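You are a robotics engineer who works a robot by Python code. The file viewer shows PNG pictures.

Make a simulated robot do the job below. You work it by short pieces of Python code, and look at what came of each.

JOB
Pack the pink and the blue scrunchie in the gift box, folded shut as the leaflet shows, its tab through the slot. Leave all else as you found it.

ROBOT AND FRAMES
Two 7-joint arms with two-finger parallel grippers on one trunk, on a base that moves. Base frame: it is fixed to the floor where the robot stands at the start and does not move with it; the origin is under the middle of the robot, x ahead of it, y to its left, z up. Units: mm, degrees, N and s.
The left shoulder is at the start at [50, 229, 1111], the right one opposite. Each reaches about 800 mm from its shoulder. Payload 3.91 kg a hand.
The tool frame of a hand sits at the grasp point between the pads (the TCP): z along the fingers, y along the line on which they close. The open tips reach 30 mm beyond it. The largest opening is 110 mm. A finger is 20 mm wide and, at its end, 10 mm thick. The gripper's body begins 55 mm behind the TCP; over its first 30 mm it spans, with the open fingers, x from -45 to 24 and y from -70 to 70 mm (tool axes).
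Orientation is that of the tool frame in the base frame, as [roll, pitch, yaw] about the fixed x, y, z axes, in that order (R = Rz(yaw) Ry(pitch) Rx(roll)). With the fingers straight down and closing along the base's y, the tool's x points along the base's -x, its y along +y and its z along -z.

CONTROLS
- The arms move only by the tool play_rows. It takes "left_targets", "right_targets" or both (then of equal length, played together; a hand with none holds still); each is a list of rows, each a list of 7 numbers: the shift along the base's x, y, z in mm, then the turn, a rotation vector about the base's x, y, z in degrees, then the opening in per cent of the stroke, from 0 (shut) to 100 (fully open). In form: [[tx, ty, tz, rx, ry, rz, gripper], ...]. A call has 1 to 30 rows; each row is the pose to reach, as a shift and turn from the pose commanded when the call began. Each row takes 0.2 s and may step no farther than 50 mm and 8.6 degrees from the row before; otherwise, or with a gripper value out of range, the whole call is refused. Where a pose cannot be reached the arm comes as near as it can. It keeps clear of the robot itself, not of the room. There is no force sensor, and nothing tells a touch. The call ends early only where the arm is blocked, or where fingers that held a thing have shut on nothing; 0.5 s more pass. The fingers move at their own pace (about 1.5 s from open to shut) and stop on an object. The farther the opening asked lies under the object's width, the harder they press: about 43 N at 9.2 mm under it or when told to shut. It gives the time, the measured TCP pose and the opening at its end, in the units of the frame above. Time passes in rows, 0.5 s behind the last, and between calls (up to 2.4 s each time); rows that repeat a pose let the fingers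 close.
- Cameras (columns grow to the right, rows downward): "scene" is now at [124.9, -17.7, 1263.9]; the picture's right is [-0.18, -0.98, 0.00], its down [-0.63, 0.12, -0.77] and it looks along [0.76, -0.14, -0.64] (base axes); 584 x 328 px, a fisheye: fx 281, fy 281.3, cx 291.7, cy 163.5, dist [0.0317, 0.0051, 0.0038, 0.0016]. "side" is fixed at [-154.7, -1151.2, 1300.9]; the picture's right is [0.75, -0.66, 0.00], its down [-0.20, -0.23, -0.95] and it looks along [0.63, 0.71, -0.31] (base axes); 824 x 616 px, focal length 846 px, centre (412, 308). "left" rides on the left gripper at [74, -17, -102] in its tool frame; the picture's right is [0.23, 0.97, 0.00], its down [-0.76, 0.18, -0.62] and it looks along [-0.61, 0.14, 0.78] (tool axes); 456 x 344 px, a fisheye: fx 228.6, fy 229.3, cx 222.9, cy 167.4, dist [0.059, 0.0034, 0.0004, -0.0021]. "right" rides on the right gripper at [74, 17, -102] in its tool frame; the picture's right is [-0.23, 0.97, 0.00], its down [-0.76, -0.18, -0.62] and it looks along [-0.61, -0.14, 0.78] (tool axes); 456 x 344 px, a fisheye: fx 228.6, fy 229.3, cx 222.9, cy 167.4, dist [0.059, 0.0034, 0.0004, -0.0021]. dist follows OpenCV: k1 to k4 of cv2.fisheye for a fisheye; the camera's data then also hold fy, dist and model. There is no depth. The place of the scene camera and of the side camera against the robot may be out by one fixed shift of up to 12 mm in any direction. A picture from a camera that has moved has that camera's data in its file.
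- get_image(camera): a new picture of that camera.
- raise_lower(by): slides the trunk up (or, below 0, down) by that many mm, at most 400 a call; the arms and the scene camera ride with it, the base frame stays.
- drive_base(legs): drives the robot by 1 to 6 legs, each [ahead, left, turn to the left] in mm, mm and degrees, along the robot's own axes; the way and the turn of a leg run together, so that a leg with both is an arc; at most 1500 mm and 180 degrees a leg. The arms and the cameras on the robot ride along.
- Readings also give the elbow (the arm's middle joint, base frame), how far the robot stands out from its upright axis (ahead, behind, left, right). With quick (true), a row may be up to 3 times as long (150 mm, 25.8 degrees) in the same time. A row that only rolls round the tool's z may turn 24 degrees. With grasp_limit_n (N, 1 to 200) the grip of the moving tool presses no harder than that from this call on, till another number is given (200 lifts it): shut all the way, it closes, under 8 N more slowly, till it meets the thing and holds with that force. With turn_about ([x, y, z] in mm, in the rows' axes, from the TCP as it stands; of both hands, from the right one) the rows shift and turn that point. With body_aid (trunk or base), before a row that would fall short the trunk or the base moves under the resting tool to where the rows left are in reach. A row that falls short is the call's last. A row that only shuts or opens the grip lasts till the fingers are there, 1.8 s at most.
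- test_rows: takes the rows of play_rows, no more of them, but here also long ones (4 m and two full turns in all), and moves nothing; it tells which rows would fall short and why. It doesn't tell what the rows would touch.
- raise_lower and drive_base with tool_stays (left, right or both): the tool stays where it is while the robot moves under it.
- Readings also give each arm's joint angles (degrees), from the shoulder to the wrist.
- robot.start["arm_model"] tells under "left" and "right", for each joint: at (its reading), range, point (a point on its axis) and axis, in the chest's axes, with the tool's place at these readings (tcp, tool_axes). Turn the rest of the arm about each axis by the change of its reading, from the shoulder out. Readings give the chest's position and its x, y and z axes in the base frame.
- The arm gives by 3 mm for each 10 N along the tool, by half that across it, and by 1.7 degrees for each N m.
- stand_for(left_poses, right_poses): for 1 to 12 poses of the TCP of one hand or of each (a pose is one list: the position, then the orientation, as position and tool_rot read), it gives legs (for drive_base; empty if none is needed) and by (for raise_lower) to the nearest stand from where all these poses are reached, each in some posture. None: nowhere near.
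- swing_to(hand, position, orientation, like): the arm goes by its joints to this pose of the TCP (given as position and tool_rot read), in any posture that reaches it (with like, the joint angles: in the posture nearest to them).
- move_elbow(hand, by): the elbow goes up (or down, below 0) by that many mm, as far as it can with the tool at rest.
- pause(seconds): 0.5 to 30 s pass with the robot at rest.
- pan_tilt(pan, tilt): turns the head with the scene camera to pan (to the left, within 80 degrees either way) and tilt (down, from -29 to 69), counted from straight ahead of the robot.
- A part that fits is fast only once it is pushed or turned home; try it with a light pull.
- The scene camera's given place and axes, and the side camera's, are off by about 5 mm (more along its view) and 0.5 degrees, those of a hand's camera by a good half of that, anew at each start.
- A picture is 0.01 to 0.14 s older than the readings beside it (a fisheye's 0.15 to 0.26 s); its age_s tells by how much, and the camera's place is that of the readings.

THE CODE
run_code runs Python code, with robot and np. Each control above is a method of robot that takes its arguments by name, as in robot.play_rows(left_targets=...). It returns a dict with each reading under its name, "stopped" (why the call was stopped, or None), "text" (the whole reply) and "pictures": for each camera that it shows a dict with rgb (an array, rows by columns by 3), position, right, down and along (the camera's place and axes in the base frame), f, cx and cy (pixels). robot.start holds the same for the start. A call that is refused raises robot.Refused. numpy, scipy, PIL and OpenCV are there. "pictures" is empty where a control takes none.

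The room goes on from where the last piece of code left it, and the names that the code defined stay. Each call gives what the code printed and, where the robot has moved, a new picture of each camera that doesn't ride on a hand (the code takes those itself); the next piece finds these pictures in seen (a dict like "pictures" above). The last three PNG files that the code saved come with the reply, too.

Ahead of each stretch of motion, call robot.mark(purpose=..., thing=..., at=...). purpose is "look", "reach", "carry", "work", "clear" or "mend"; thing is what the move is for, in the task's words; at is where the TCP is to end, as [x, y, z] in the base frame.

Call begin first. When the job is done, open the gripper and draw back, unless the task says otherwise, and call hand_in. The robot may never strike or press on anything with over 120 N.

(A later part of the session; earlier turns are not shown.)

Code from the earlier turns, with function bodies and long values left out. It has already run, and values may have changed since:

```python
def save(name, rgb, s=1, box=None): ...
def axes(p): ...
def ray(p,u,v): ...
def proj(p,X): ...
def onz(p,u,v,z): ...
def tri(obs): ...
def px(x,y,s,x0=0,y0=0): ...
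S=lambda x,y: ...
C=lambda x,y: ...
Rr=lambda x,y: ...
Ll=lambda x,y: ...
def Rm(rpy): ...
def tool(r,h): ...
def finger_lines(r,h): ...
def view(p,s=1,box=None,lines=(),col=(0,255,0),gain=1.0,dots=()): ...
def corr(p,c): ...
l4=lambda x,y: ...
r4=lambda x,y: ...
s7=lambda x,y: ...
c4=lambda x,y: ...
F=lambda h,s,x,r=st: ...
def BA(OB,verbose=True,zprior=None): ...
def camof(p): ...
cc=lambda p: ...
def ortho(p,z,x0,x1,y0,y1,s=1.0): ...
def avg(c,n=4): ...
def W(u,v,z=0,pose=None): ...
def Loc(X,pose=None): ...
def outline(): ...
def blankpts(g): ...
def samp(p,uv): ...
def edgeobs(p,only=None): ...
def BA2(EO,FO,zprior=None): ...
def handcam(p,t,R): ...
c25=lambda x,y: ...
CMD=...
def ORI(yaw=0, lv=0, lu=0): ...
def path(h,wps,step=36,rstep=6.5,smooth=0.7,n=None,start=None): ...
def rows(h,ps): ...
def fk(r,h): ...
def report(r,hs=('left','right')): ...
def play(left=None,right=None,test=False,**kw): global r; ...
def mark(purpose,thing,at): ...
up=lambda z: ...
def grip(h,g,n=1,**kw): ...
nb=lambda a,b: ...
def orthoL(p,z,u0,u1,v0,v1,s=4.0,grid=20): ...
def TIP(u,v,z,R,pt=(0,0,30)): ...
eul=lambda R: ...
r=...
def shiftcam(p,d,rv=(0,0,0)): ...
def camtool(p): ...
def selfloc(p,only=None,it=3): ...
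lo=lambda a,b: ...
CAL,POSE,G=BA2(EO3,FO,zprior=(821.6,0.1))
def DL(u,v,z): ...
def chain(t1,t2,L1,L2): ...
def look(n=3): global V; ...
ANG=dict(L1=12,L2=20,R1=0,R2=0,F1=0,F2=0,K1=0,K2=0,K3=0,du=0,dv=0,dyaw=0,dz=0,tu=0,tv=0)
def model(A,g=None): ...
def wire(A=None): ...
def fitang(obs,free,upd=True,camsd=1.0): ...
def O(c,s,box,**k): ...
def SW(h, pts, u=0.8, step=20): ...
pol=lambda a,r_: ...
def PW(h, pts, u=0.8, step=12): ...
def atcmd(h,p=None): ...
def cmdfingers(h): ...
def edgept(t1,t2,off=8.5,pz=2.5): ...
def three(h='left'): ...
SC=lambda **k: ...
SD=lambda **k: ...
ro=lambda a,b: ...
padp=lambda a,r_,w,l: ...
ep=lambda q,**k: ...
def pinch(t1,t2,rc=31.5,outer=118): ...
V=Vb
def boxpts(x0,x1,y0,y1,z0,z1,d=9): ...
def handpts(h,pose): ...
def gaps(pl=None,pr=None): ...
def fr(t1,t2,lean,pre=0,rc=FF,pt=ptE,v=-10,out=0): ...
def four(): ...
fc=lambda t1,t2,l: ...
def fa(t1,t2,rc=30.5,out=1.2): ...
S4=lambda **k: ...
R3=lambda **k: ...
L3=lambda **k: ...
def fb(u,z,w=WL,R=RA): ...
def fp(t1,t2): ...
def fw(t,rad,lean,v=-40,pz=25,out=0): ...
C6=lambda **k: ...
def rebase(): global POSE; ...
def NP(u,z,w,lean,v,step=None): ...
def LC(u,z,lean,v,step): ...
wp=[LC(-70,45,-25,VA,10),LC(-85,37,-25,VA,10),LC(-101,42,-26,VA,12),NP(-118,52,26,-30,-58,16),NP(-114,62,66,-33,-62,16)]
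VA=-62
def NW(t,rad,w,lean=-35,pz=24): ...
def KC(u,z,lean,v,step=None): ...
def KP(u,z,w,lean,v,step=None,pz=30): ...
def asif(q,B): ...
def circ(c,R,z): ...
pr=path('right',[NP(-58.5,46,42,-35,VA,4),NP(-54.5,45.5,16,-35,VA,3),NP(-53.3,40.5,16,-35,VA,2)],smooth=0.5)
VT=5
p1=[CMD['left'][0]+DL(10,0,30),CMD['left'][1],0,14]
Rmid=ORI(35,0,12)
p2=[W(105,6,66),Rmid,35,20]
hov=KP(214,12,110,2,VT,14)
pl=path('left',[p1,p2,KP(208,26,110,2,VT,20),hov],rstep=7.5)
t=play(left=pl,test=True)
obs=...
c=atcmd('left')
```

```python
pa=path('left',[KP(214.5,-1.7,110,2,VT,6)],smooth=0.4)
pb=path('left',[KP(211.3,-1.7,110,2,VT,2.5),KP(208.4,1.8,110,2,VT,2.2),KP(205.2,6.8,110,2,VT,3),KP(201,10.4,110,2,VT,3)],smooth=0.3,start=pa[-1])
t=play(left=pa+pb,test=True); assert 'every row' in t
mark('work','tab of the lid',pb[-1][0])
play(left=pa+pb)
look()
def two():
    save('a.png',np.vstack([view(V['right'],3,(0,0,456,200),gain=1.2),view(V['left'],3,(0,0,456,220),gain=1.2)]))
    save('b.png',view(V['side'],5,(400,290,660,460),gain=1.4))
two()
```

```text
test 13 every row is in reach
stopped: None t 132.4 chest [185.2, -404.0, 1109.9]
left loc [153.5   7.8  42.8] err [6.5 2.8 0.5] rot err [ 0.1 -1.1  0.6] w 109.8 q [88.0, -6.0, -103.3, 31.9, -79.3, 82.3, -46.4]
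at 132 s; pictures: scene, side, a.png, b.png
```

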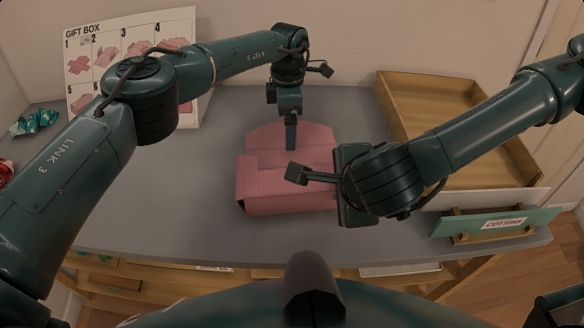

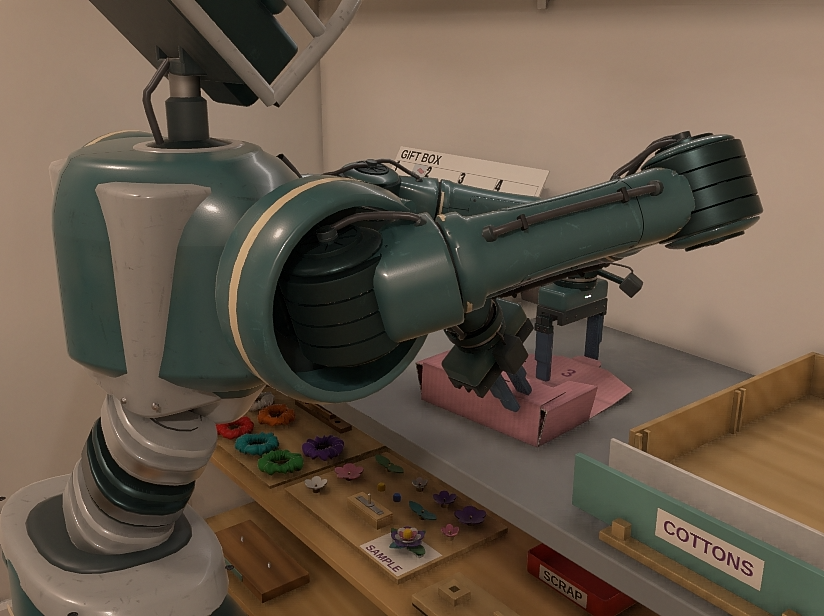

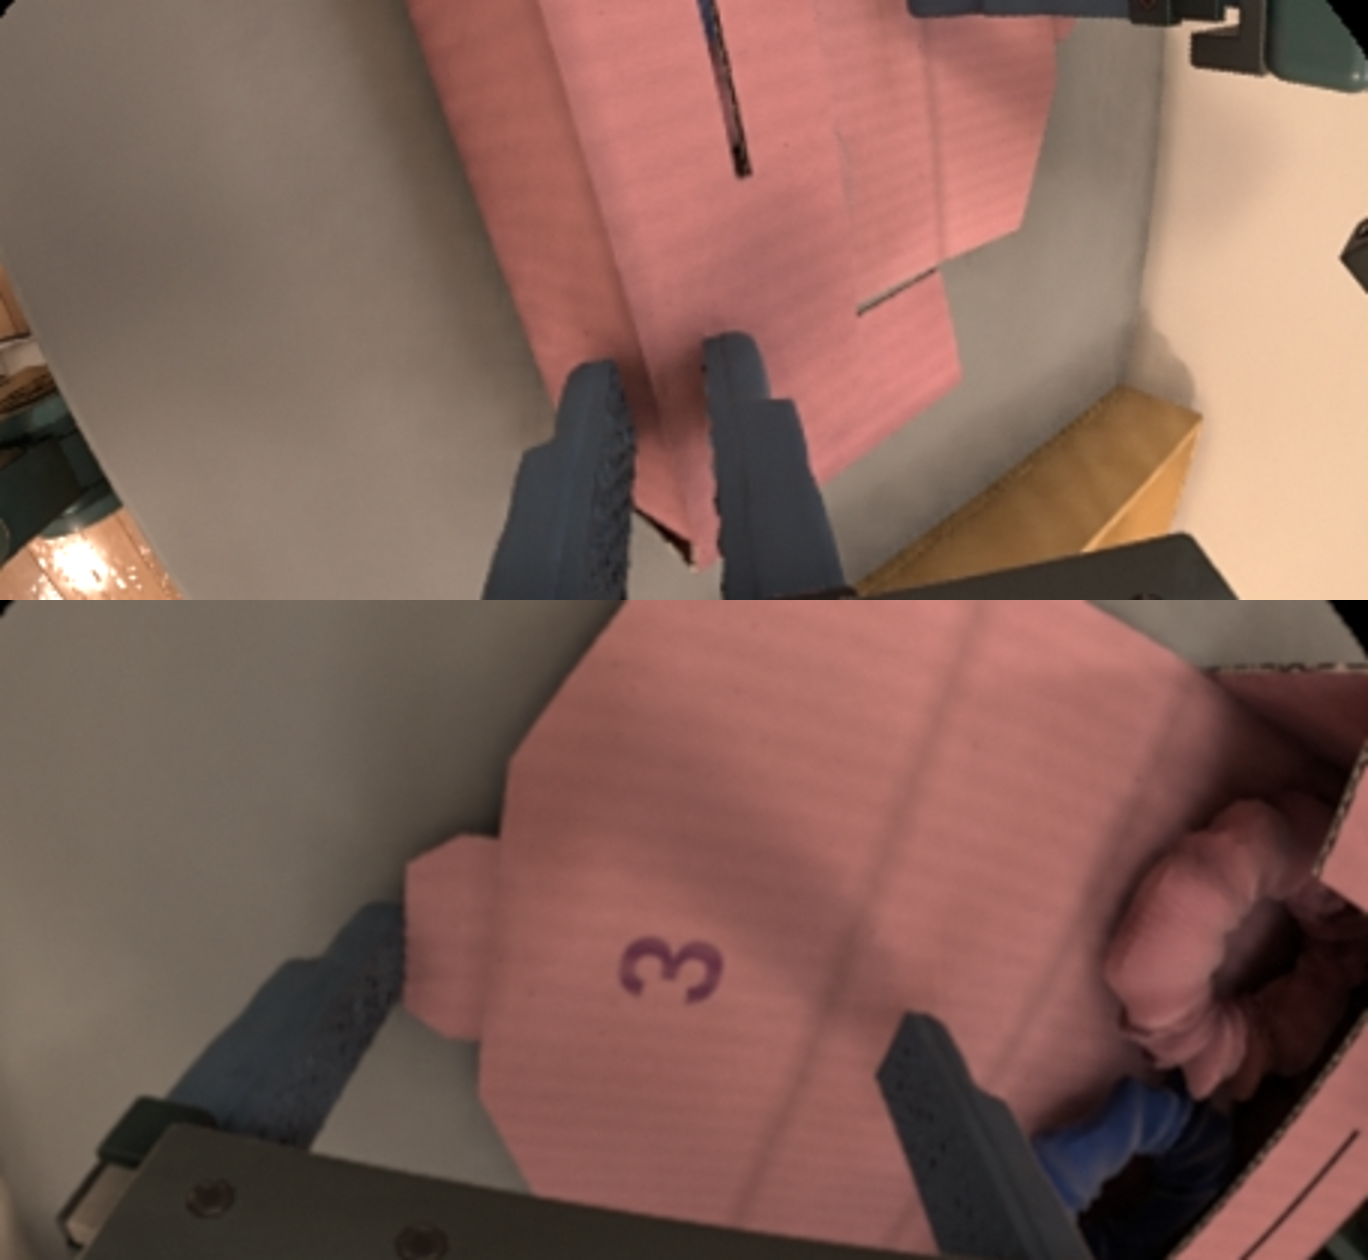

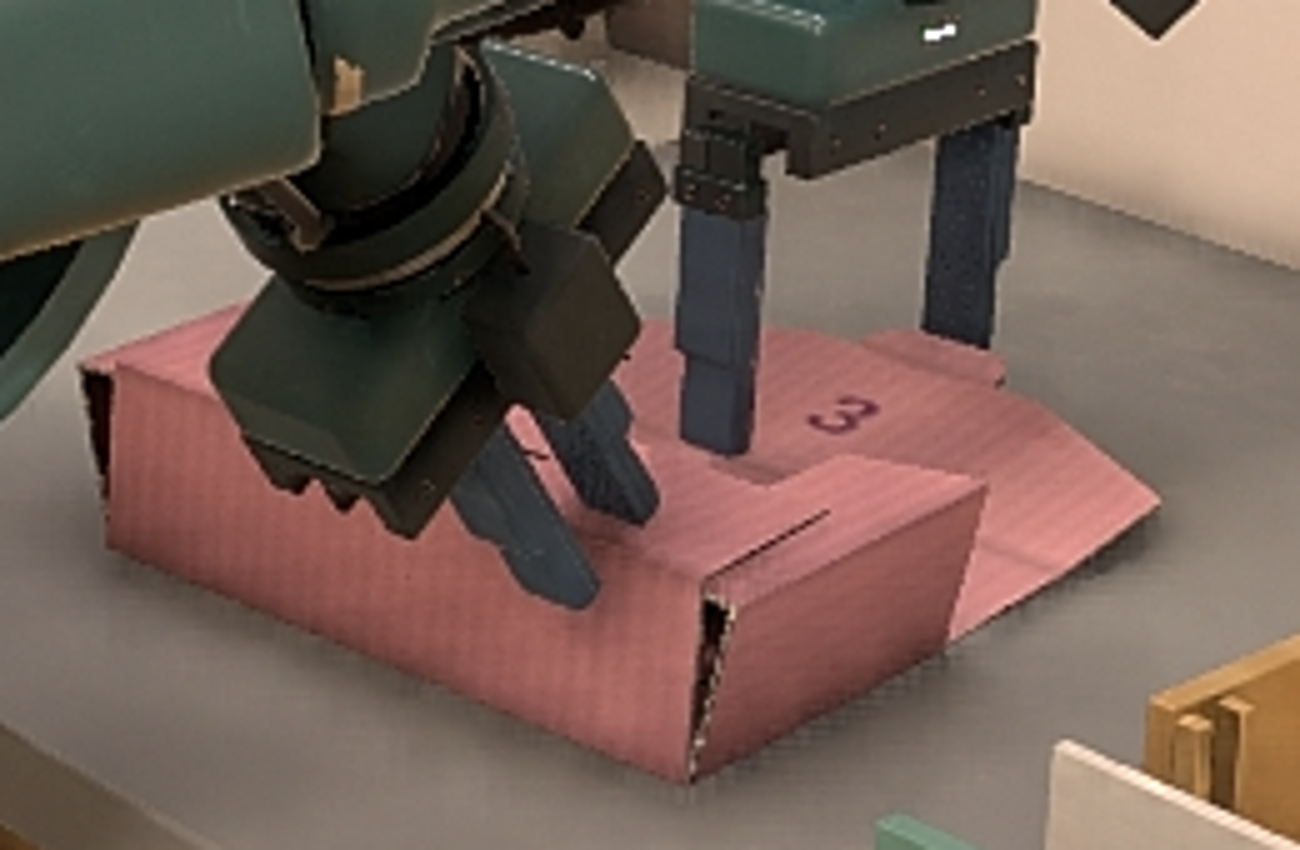

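```python
S5=lambda **k:O('side',5,(400,290),**k)
obs=S5(B_nL=(109,546),B_nR=(693,780),F1L=(115,364),F1R=(704,579),F2R=(830,511),R1n=(737,606),R1f=(988,486),B_fR=(948,642),L1n=(79,360),K2R=(1161,501),T1R=(994,354),T1L=(895,331),K3R=(1036,401))\
 +R3(SR=(742,176),K2R=(1020,228),K3R=(1057,78))\
 +L3(T1R=(407,264),T1L=(404,410),T0R=(499,237),T0L=(478,440),K3R=(511,164),K3L=(478,492),B_fR=(1195,68))
fitang(obs,['L1','R1','F1','F2','K1','K2','K3','du','dv','dyaw','dz'])
report(r)
save('a.png',view(V['left'],8,(100,40,220,170),gain=1.5))
save('b.png',view(cc(V['side']),10,(530,340,640,430),gain=1.6))
save('c.png',view(cc(V['right']),8,(270,0,400,120),gain=1.3))
```

```text
{'L1': 76.1, 'R1': 77.6, 'F1': 93.6, 'F2': 88.3, 'K1': 0.2, 'K2': 10.0, 'K3': 0.3, 'du': -3.2, 'dv': 0.1, 'dyaw': 1.1, 'dz': -1.0} res px [0.4 0.9 0.4 0.3 0.1 0.3 0.8 2.1 0.6 0.6 1.7 3.1 2.2 0.8 0.8 3.6 1.6 1.7 1.3 0.3 4.9 4.1 0.9] cam [-0.2 -0.2 -0.2  0.1 -0.1  0.3  0.1  0.3 -0.1]
stopped: None t 132.4 chest [185.2, -404.0, 1109.9]
left loc [153.5   7.8  42.8] err [6.5 2.8 0.5] rot err [ 0.1 -1.1  0.6] w 109.8 q [88.0, -6.0, -103.3, 31.9, -79.3, 82.3, -46.4]
right loc [-65.4 -63.1  73. ] err [-1.5 -1.1  3.4] rot err [ 0.  -0.6  0.2] w 16.8 q [106.3, 27.4, -119.6, 133.9, -131.5, 73.7, 21.7]
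at 132 s; pictures: a.png, b.png, c.png
```

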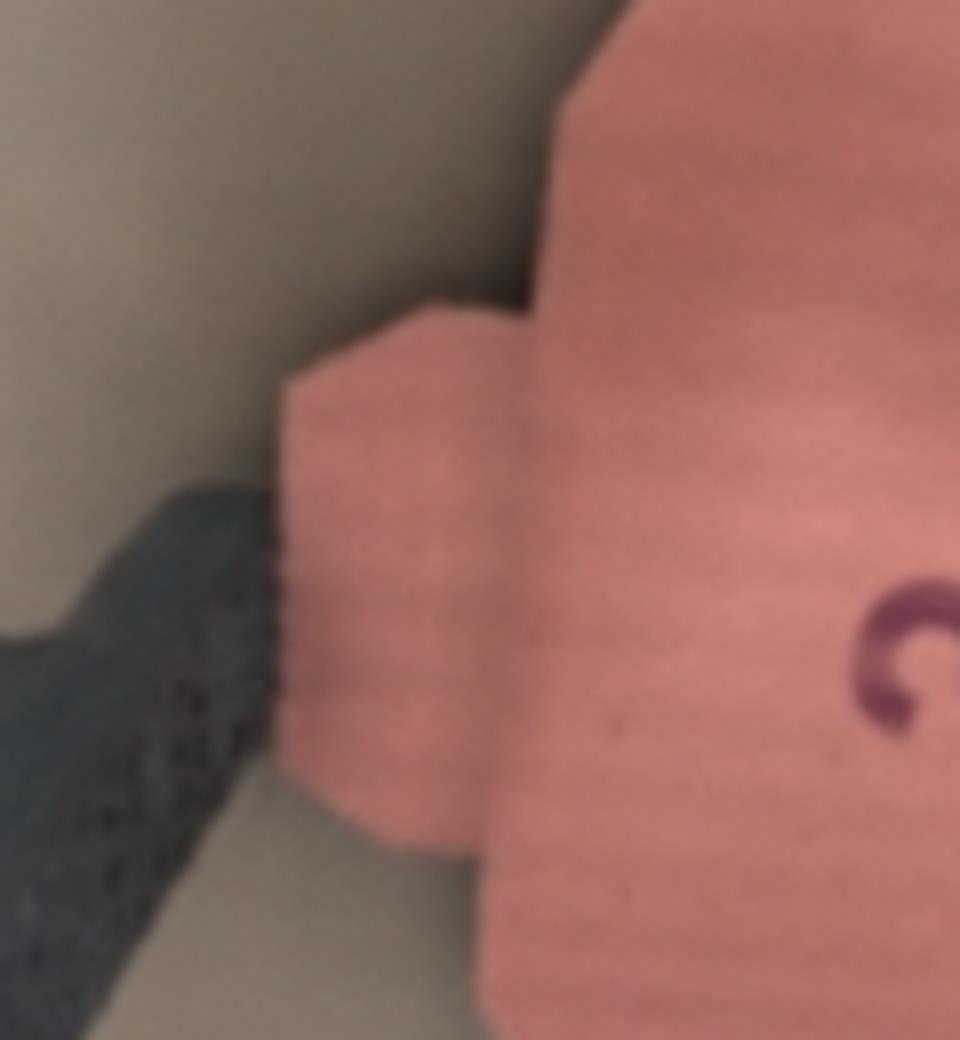

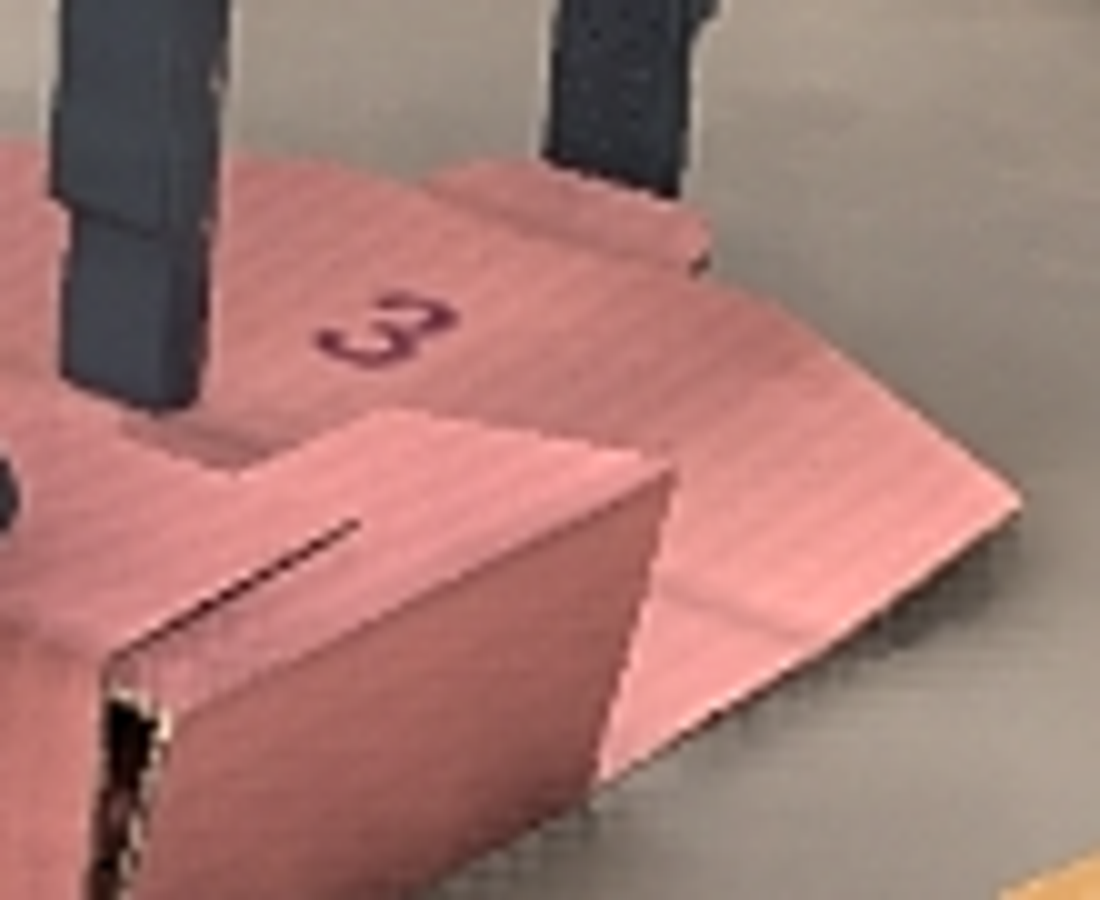

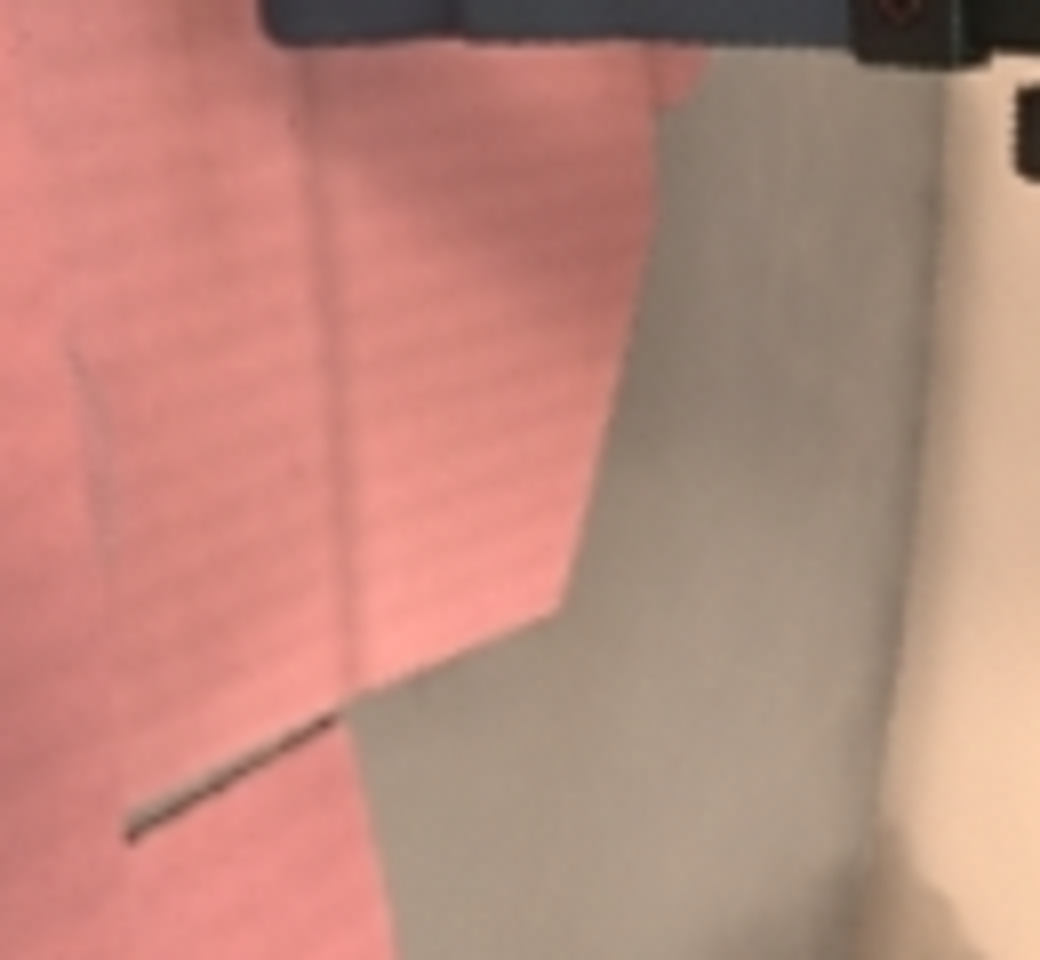

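```python
pl=[KP(201+min(1,i/3),10.4,110-4*i,2-5*i/12,VT) for i in range(1,13)]
pl+=[KP(202,10.2,62,-4.7,VT),KP(201.6,10,62,-6.3,VT),KP(200.8,10,62,-7.6,VT),KP(199.5,10,62,-8.2,VT),KP(197.5,10.2,62,-8.4,VT)]
t=play(left=pl,test=True); assert 'every row' in t
mark('work','tab of the lid',pl[-1][0])
play(left=pl)
look(); two()
```

```text
test 17 every row is in reach
stopped: None t 136.0 chest [185.4, -403.4, 1110.4]
left loc [163.4   6.   35.9] err [0.9 1.  0.6] rot err [-0.1 -0.5  0.4] w 62.5 q [90.8, -2.2, -109.8, 43.7, -81.9, 71.5, -38.0]
at 136 s; pictures: scene, side, a.png, b.png
```

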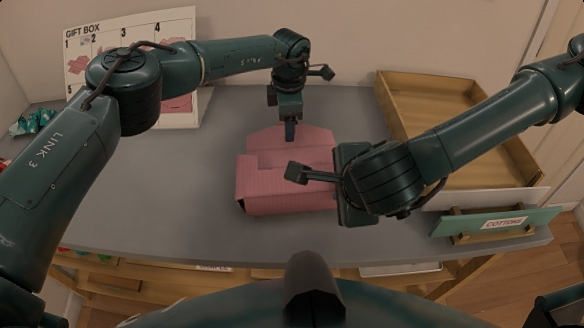

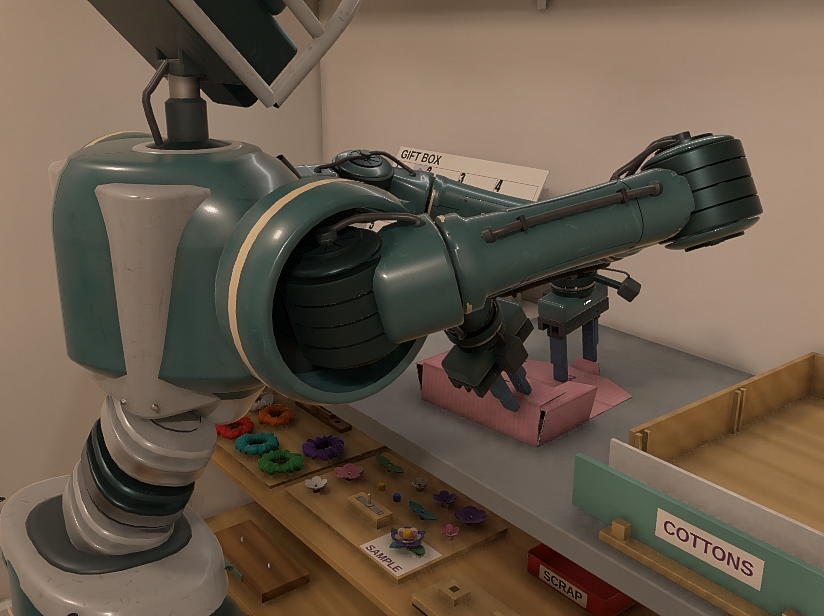

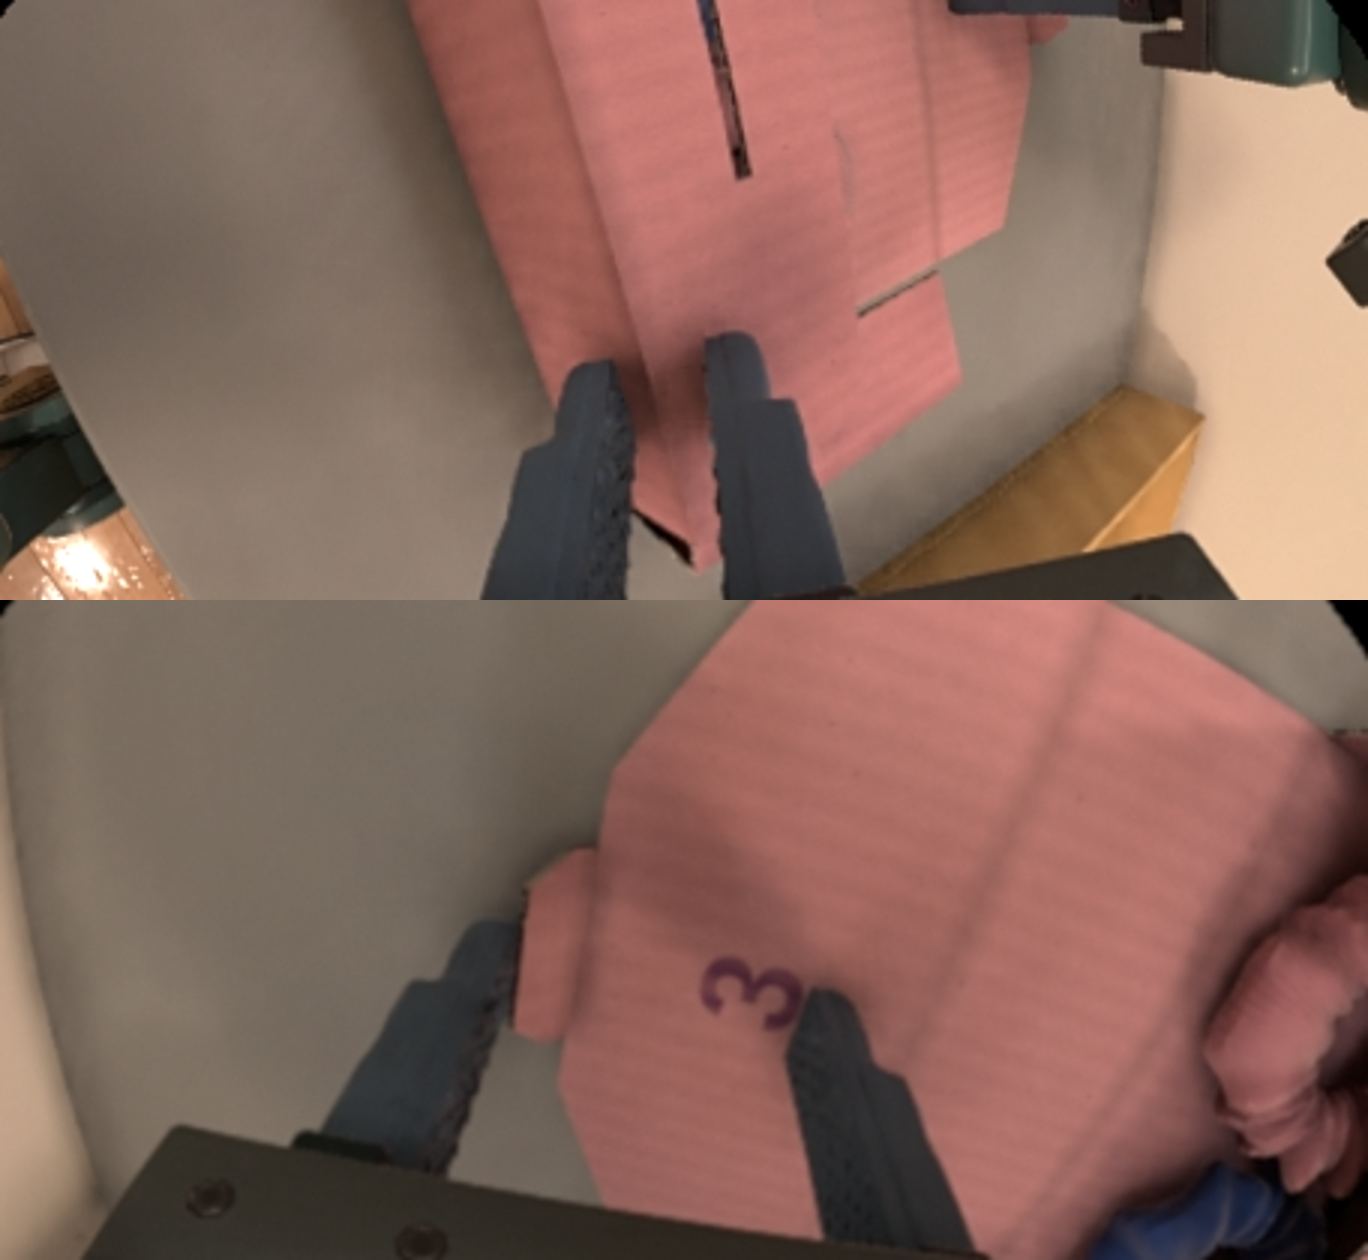

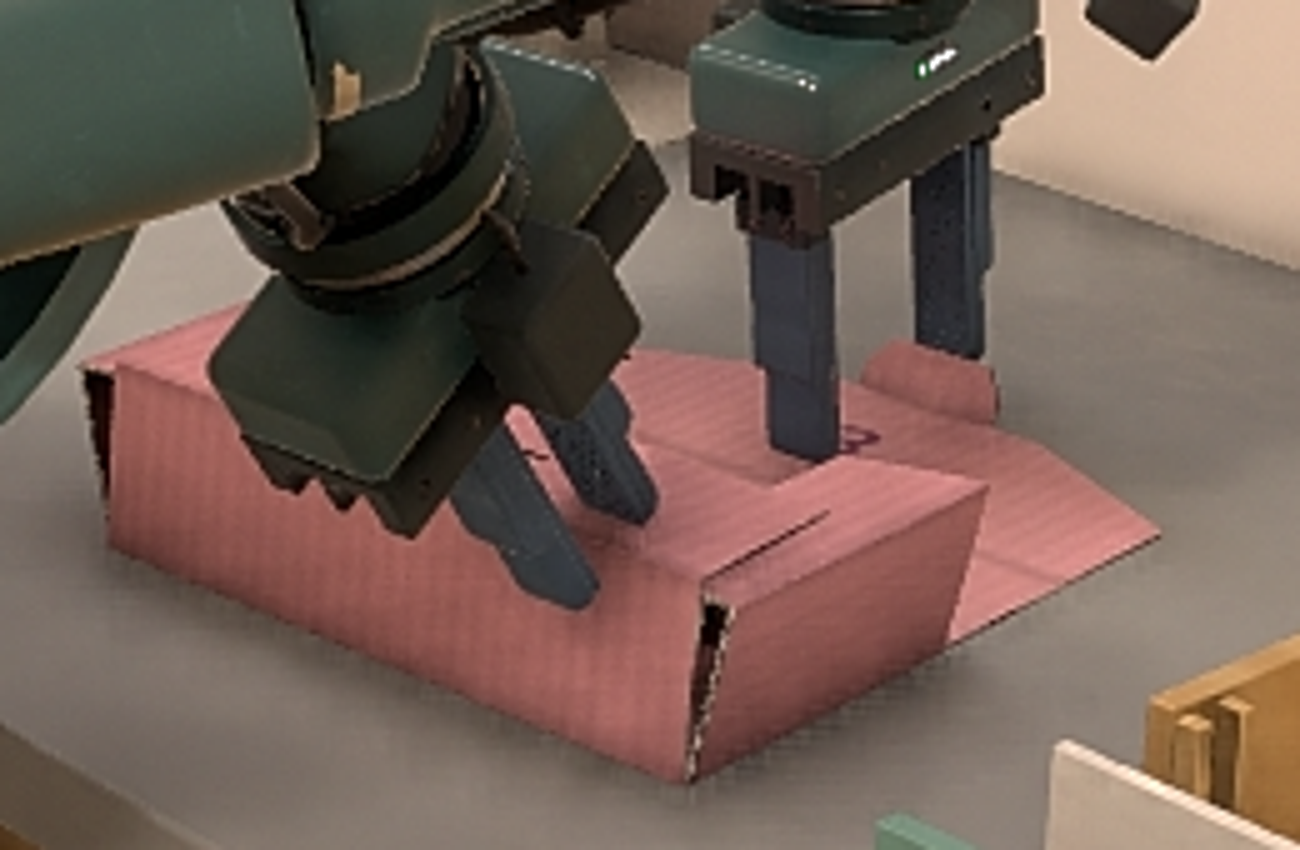

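```python
c=atcmd('left')
M={k:np.round(Loc(onz(c,*px(*xy,3,0,0),POSE[2]-1)),1) for k,xy in dict(T0R=(598,248),T0L=(565,440),K3R=(614,170),K3L=(557,480),k2a=(1020,240),k2b=(930,425),k1=(1290,225)).items()}
print(M)
uc=(M['K3R'][0]+M['K3L'][0])/2-0.5; print(uc); assert 187<uc<194
wp=[]
for th in (85,100,115,130,145,158,170):
    a=np.radians(th); z=-1.7+12.3*np.sin(a)-1.0*np.cos(a); u=uc+12.3*np.cos(a)+1.0*np.sin(a)
    wp.append(KP(u,z,62,min(0,-np.degrees(np.arcsin((z-1.8)/62))),VT,3.2))
pl=path('left',wp,smooth=0.3)
t=play(left=pl,test=True); assert 'every row' in t
mark('work','tab of the lid',pl[-1][0])
play(left=pl)
look(); two()
```

```text
{'T0R': array([187.1, -21.1,  -1. ]), 'T0L': array([186.7,  28.4,  -1. ]), 'K3R': array([187. , -38.1,  -1. ]), 'K3L': array([187.1,  41.1,  -1. ]), 'k2a': array([104.6, -49.4,  -1. ]), 'k2b': array([105.1,  -3.2,  -1. ]), 'k1': array([ 46.4, -78.5,  -1. ])}
186.55
Traceback (most recent call last):
  File "code77", line 5, in <module>
    uc=(M['K3R'][0]+M['K3L'][0])/2-0.5; print(uc); assert 187<uc<194
                                                          ^^^^^^^^^^
AssertionError
at 136 s; pictures: none, as the robot has not moved
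```

```python
wp=[]
for th in (85,100,115,130,145,158,170):
    a=np.radians(th); uc=188.4-1.2*np.sin(a); z=-1.7+12.3*np.sin(a)-1.0*np.cos(a); u=uc+12.3*np.cos(a)+1.0*np.sin(a)
    wp.append(KP(u,z,62,min(0,-np.degrees(np.arcsin((z-1.8)/62))),VT,3.2))
pl=path('left',wp,smooth=0.3)
t=play(left=pl,test=True); assert 'every row' in t
mark('work','tab of the lid',pl[-1][0])
play(left=pl)
look(); two()
```

```text
test 8 every row is in reach
stopped: None t 138.0 chest [185.3, -403.4, 1110.4]
left loc [145.1   4.7  32.8] err [-0.1 -0.3  1.4] rot err [0.2 0.1 0.1] w 62.1 q [88.7, -4.5, -107.3, 37.0, -76.8, 78.9, -44.0]
at 138 s; pictures: scene, side, a.png, b.png
```

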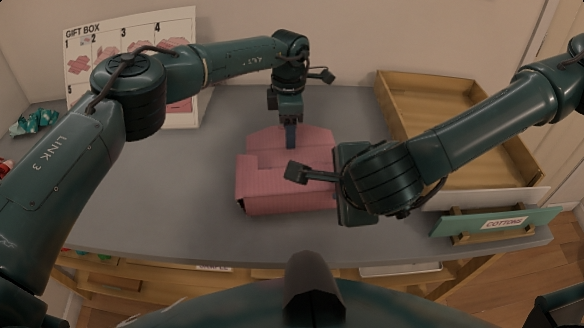

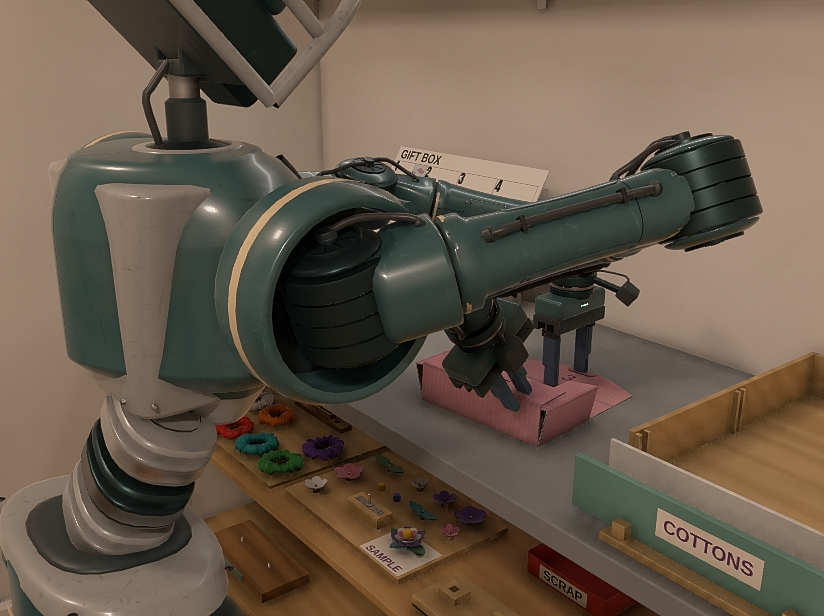

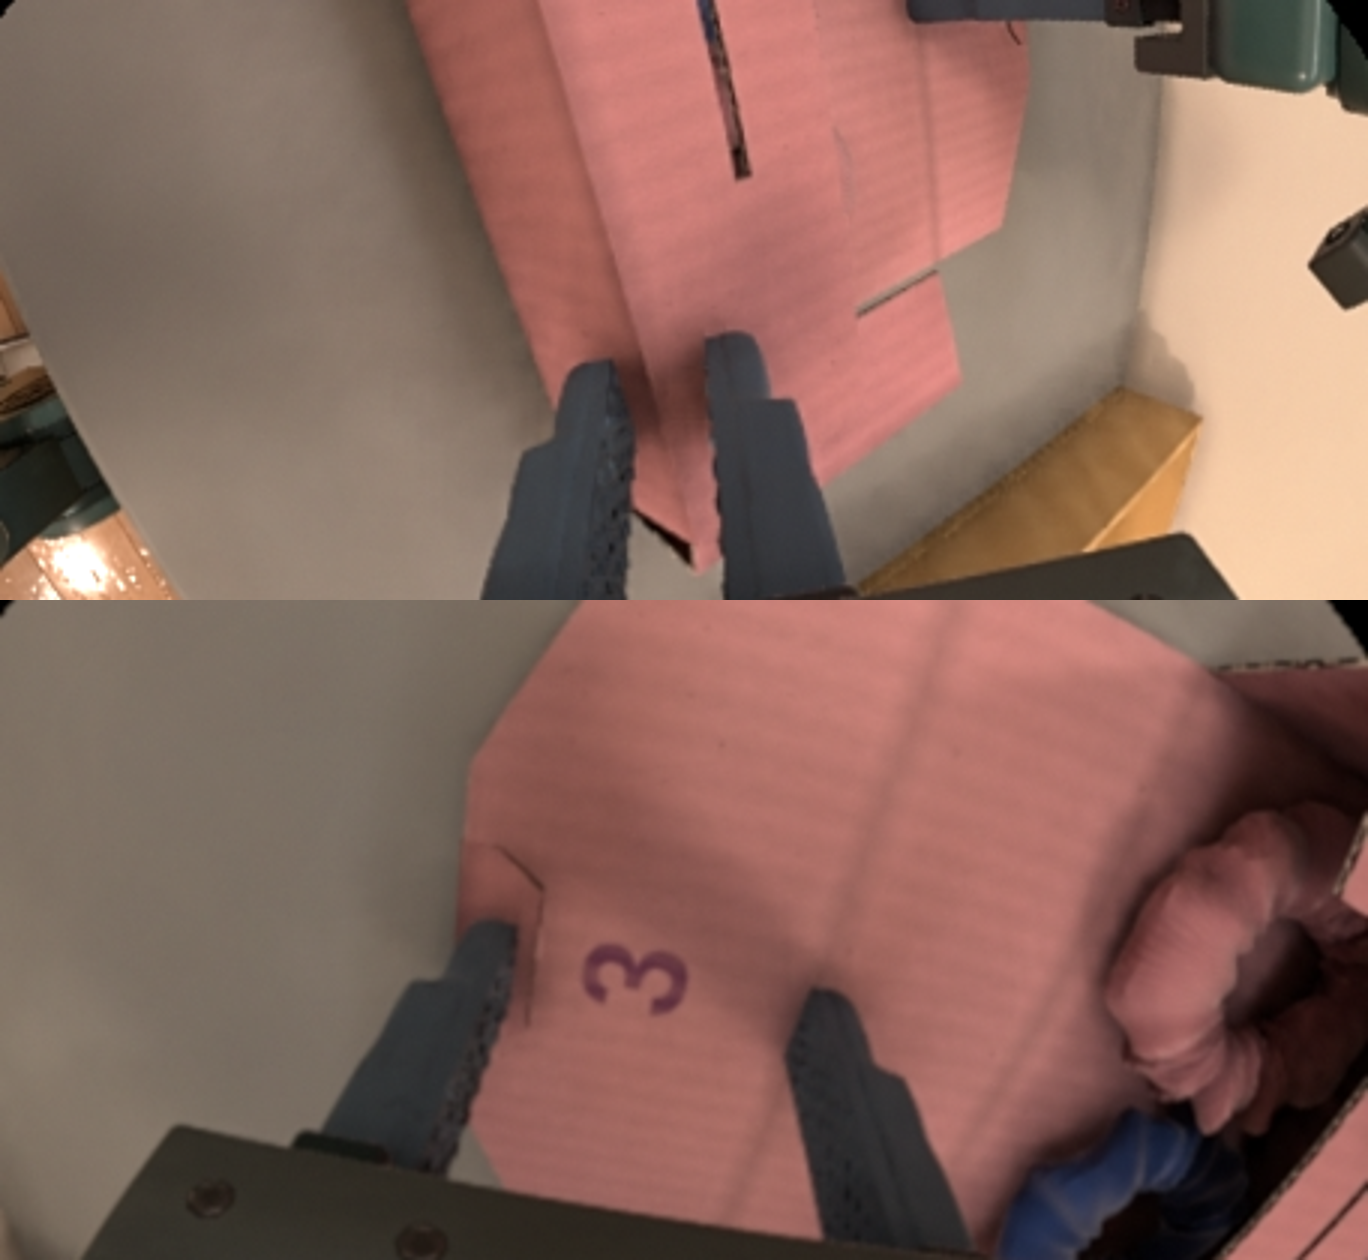

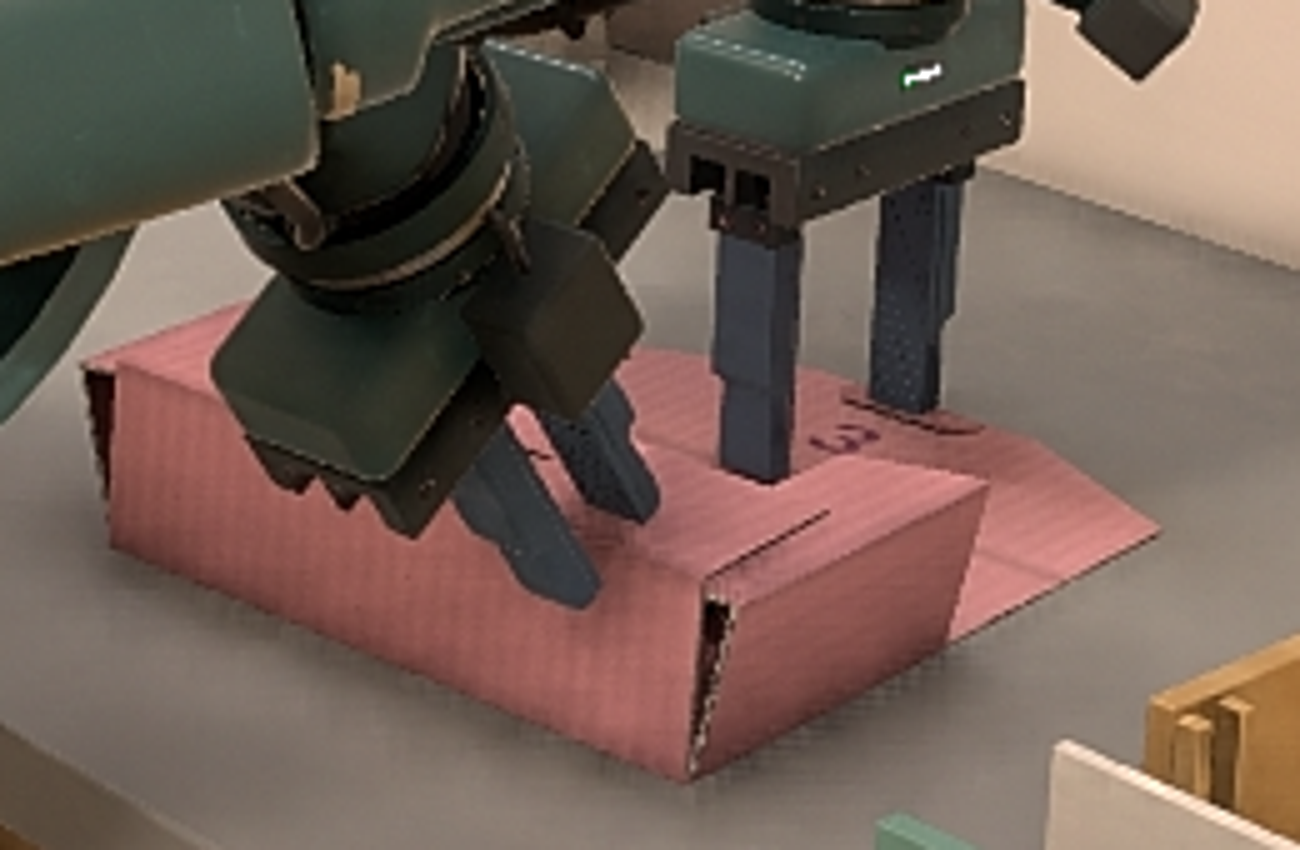

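```python
q=handcam(V['left'],CMD['left'][0]+up(1),CMD['left'][1])
save('c.png',orthoL(q,-1,30,210,-110,70,s=5,grid=10))
VS=-37
hov=KP(192,12,108,2,VS,12)
pl=path('left',[KP(181,9,62,0,VT,6),KP(189,19,66,0,VT,8),KP(195,26,84,1,-12,14),KP(193,24,104,2,VS,14),hov],smooth=0.5)
t=play(left=pl+[KP(192,-2,108,2,VS)],test=True); assert 'every row' in t
mark('reach','lid of the gift box',hov[0])
play(left=pl)
look(); two()
```

```text
test 11 every row is in reach
stopped: None t 140.3 chest [185.8, -403.4, 1110.3]
left loc [140.2 -36.6  43.5] err [ 1.1  0.4 -0.3] rot err [ 0.1 -0.3 -0. ] w 106.8 q [86.7, -17.5, -105.9, 16.9, -75.6, 84.1, -50.5]
at 140 s; pictures: scene, side, c.png, a.png, b.png
```

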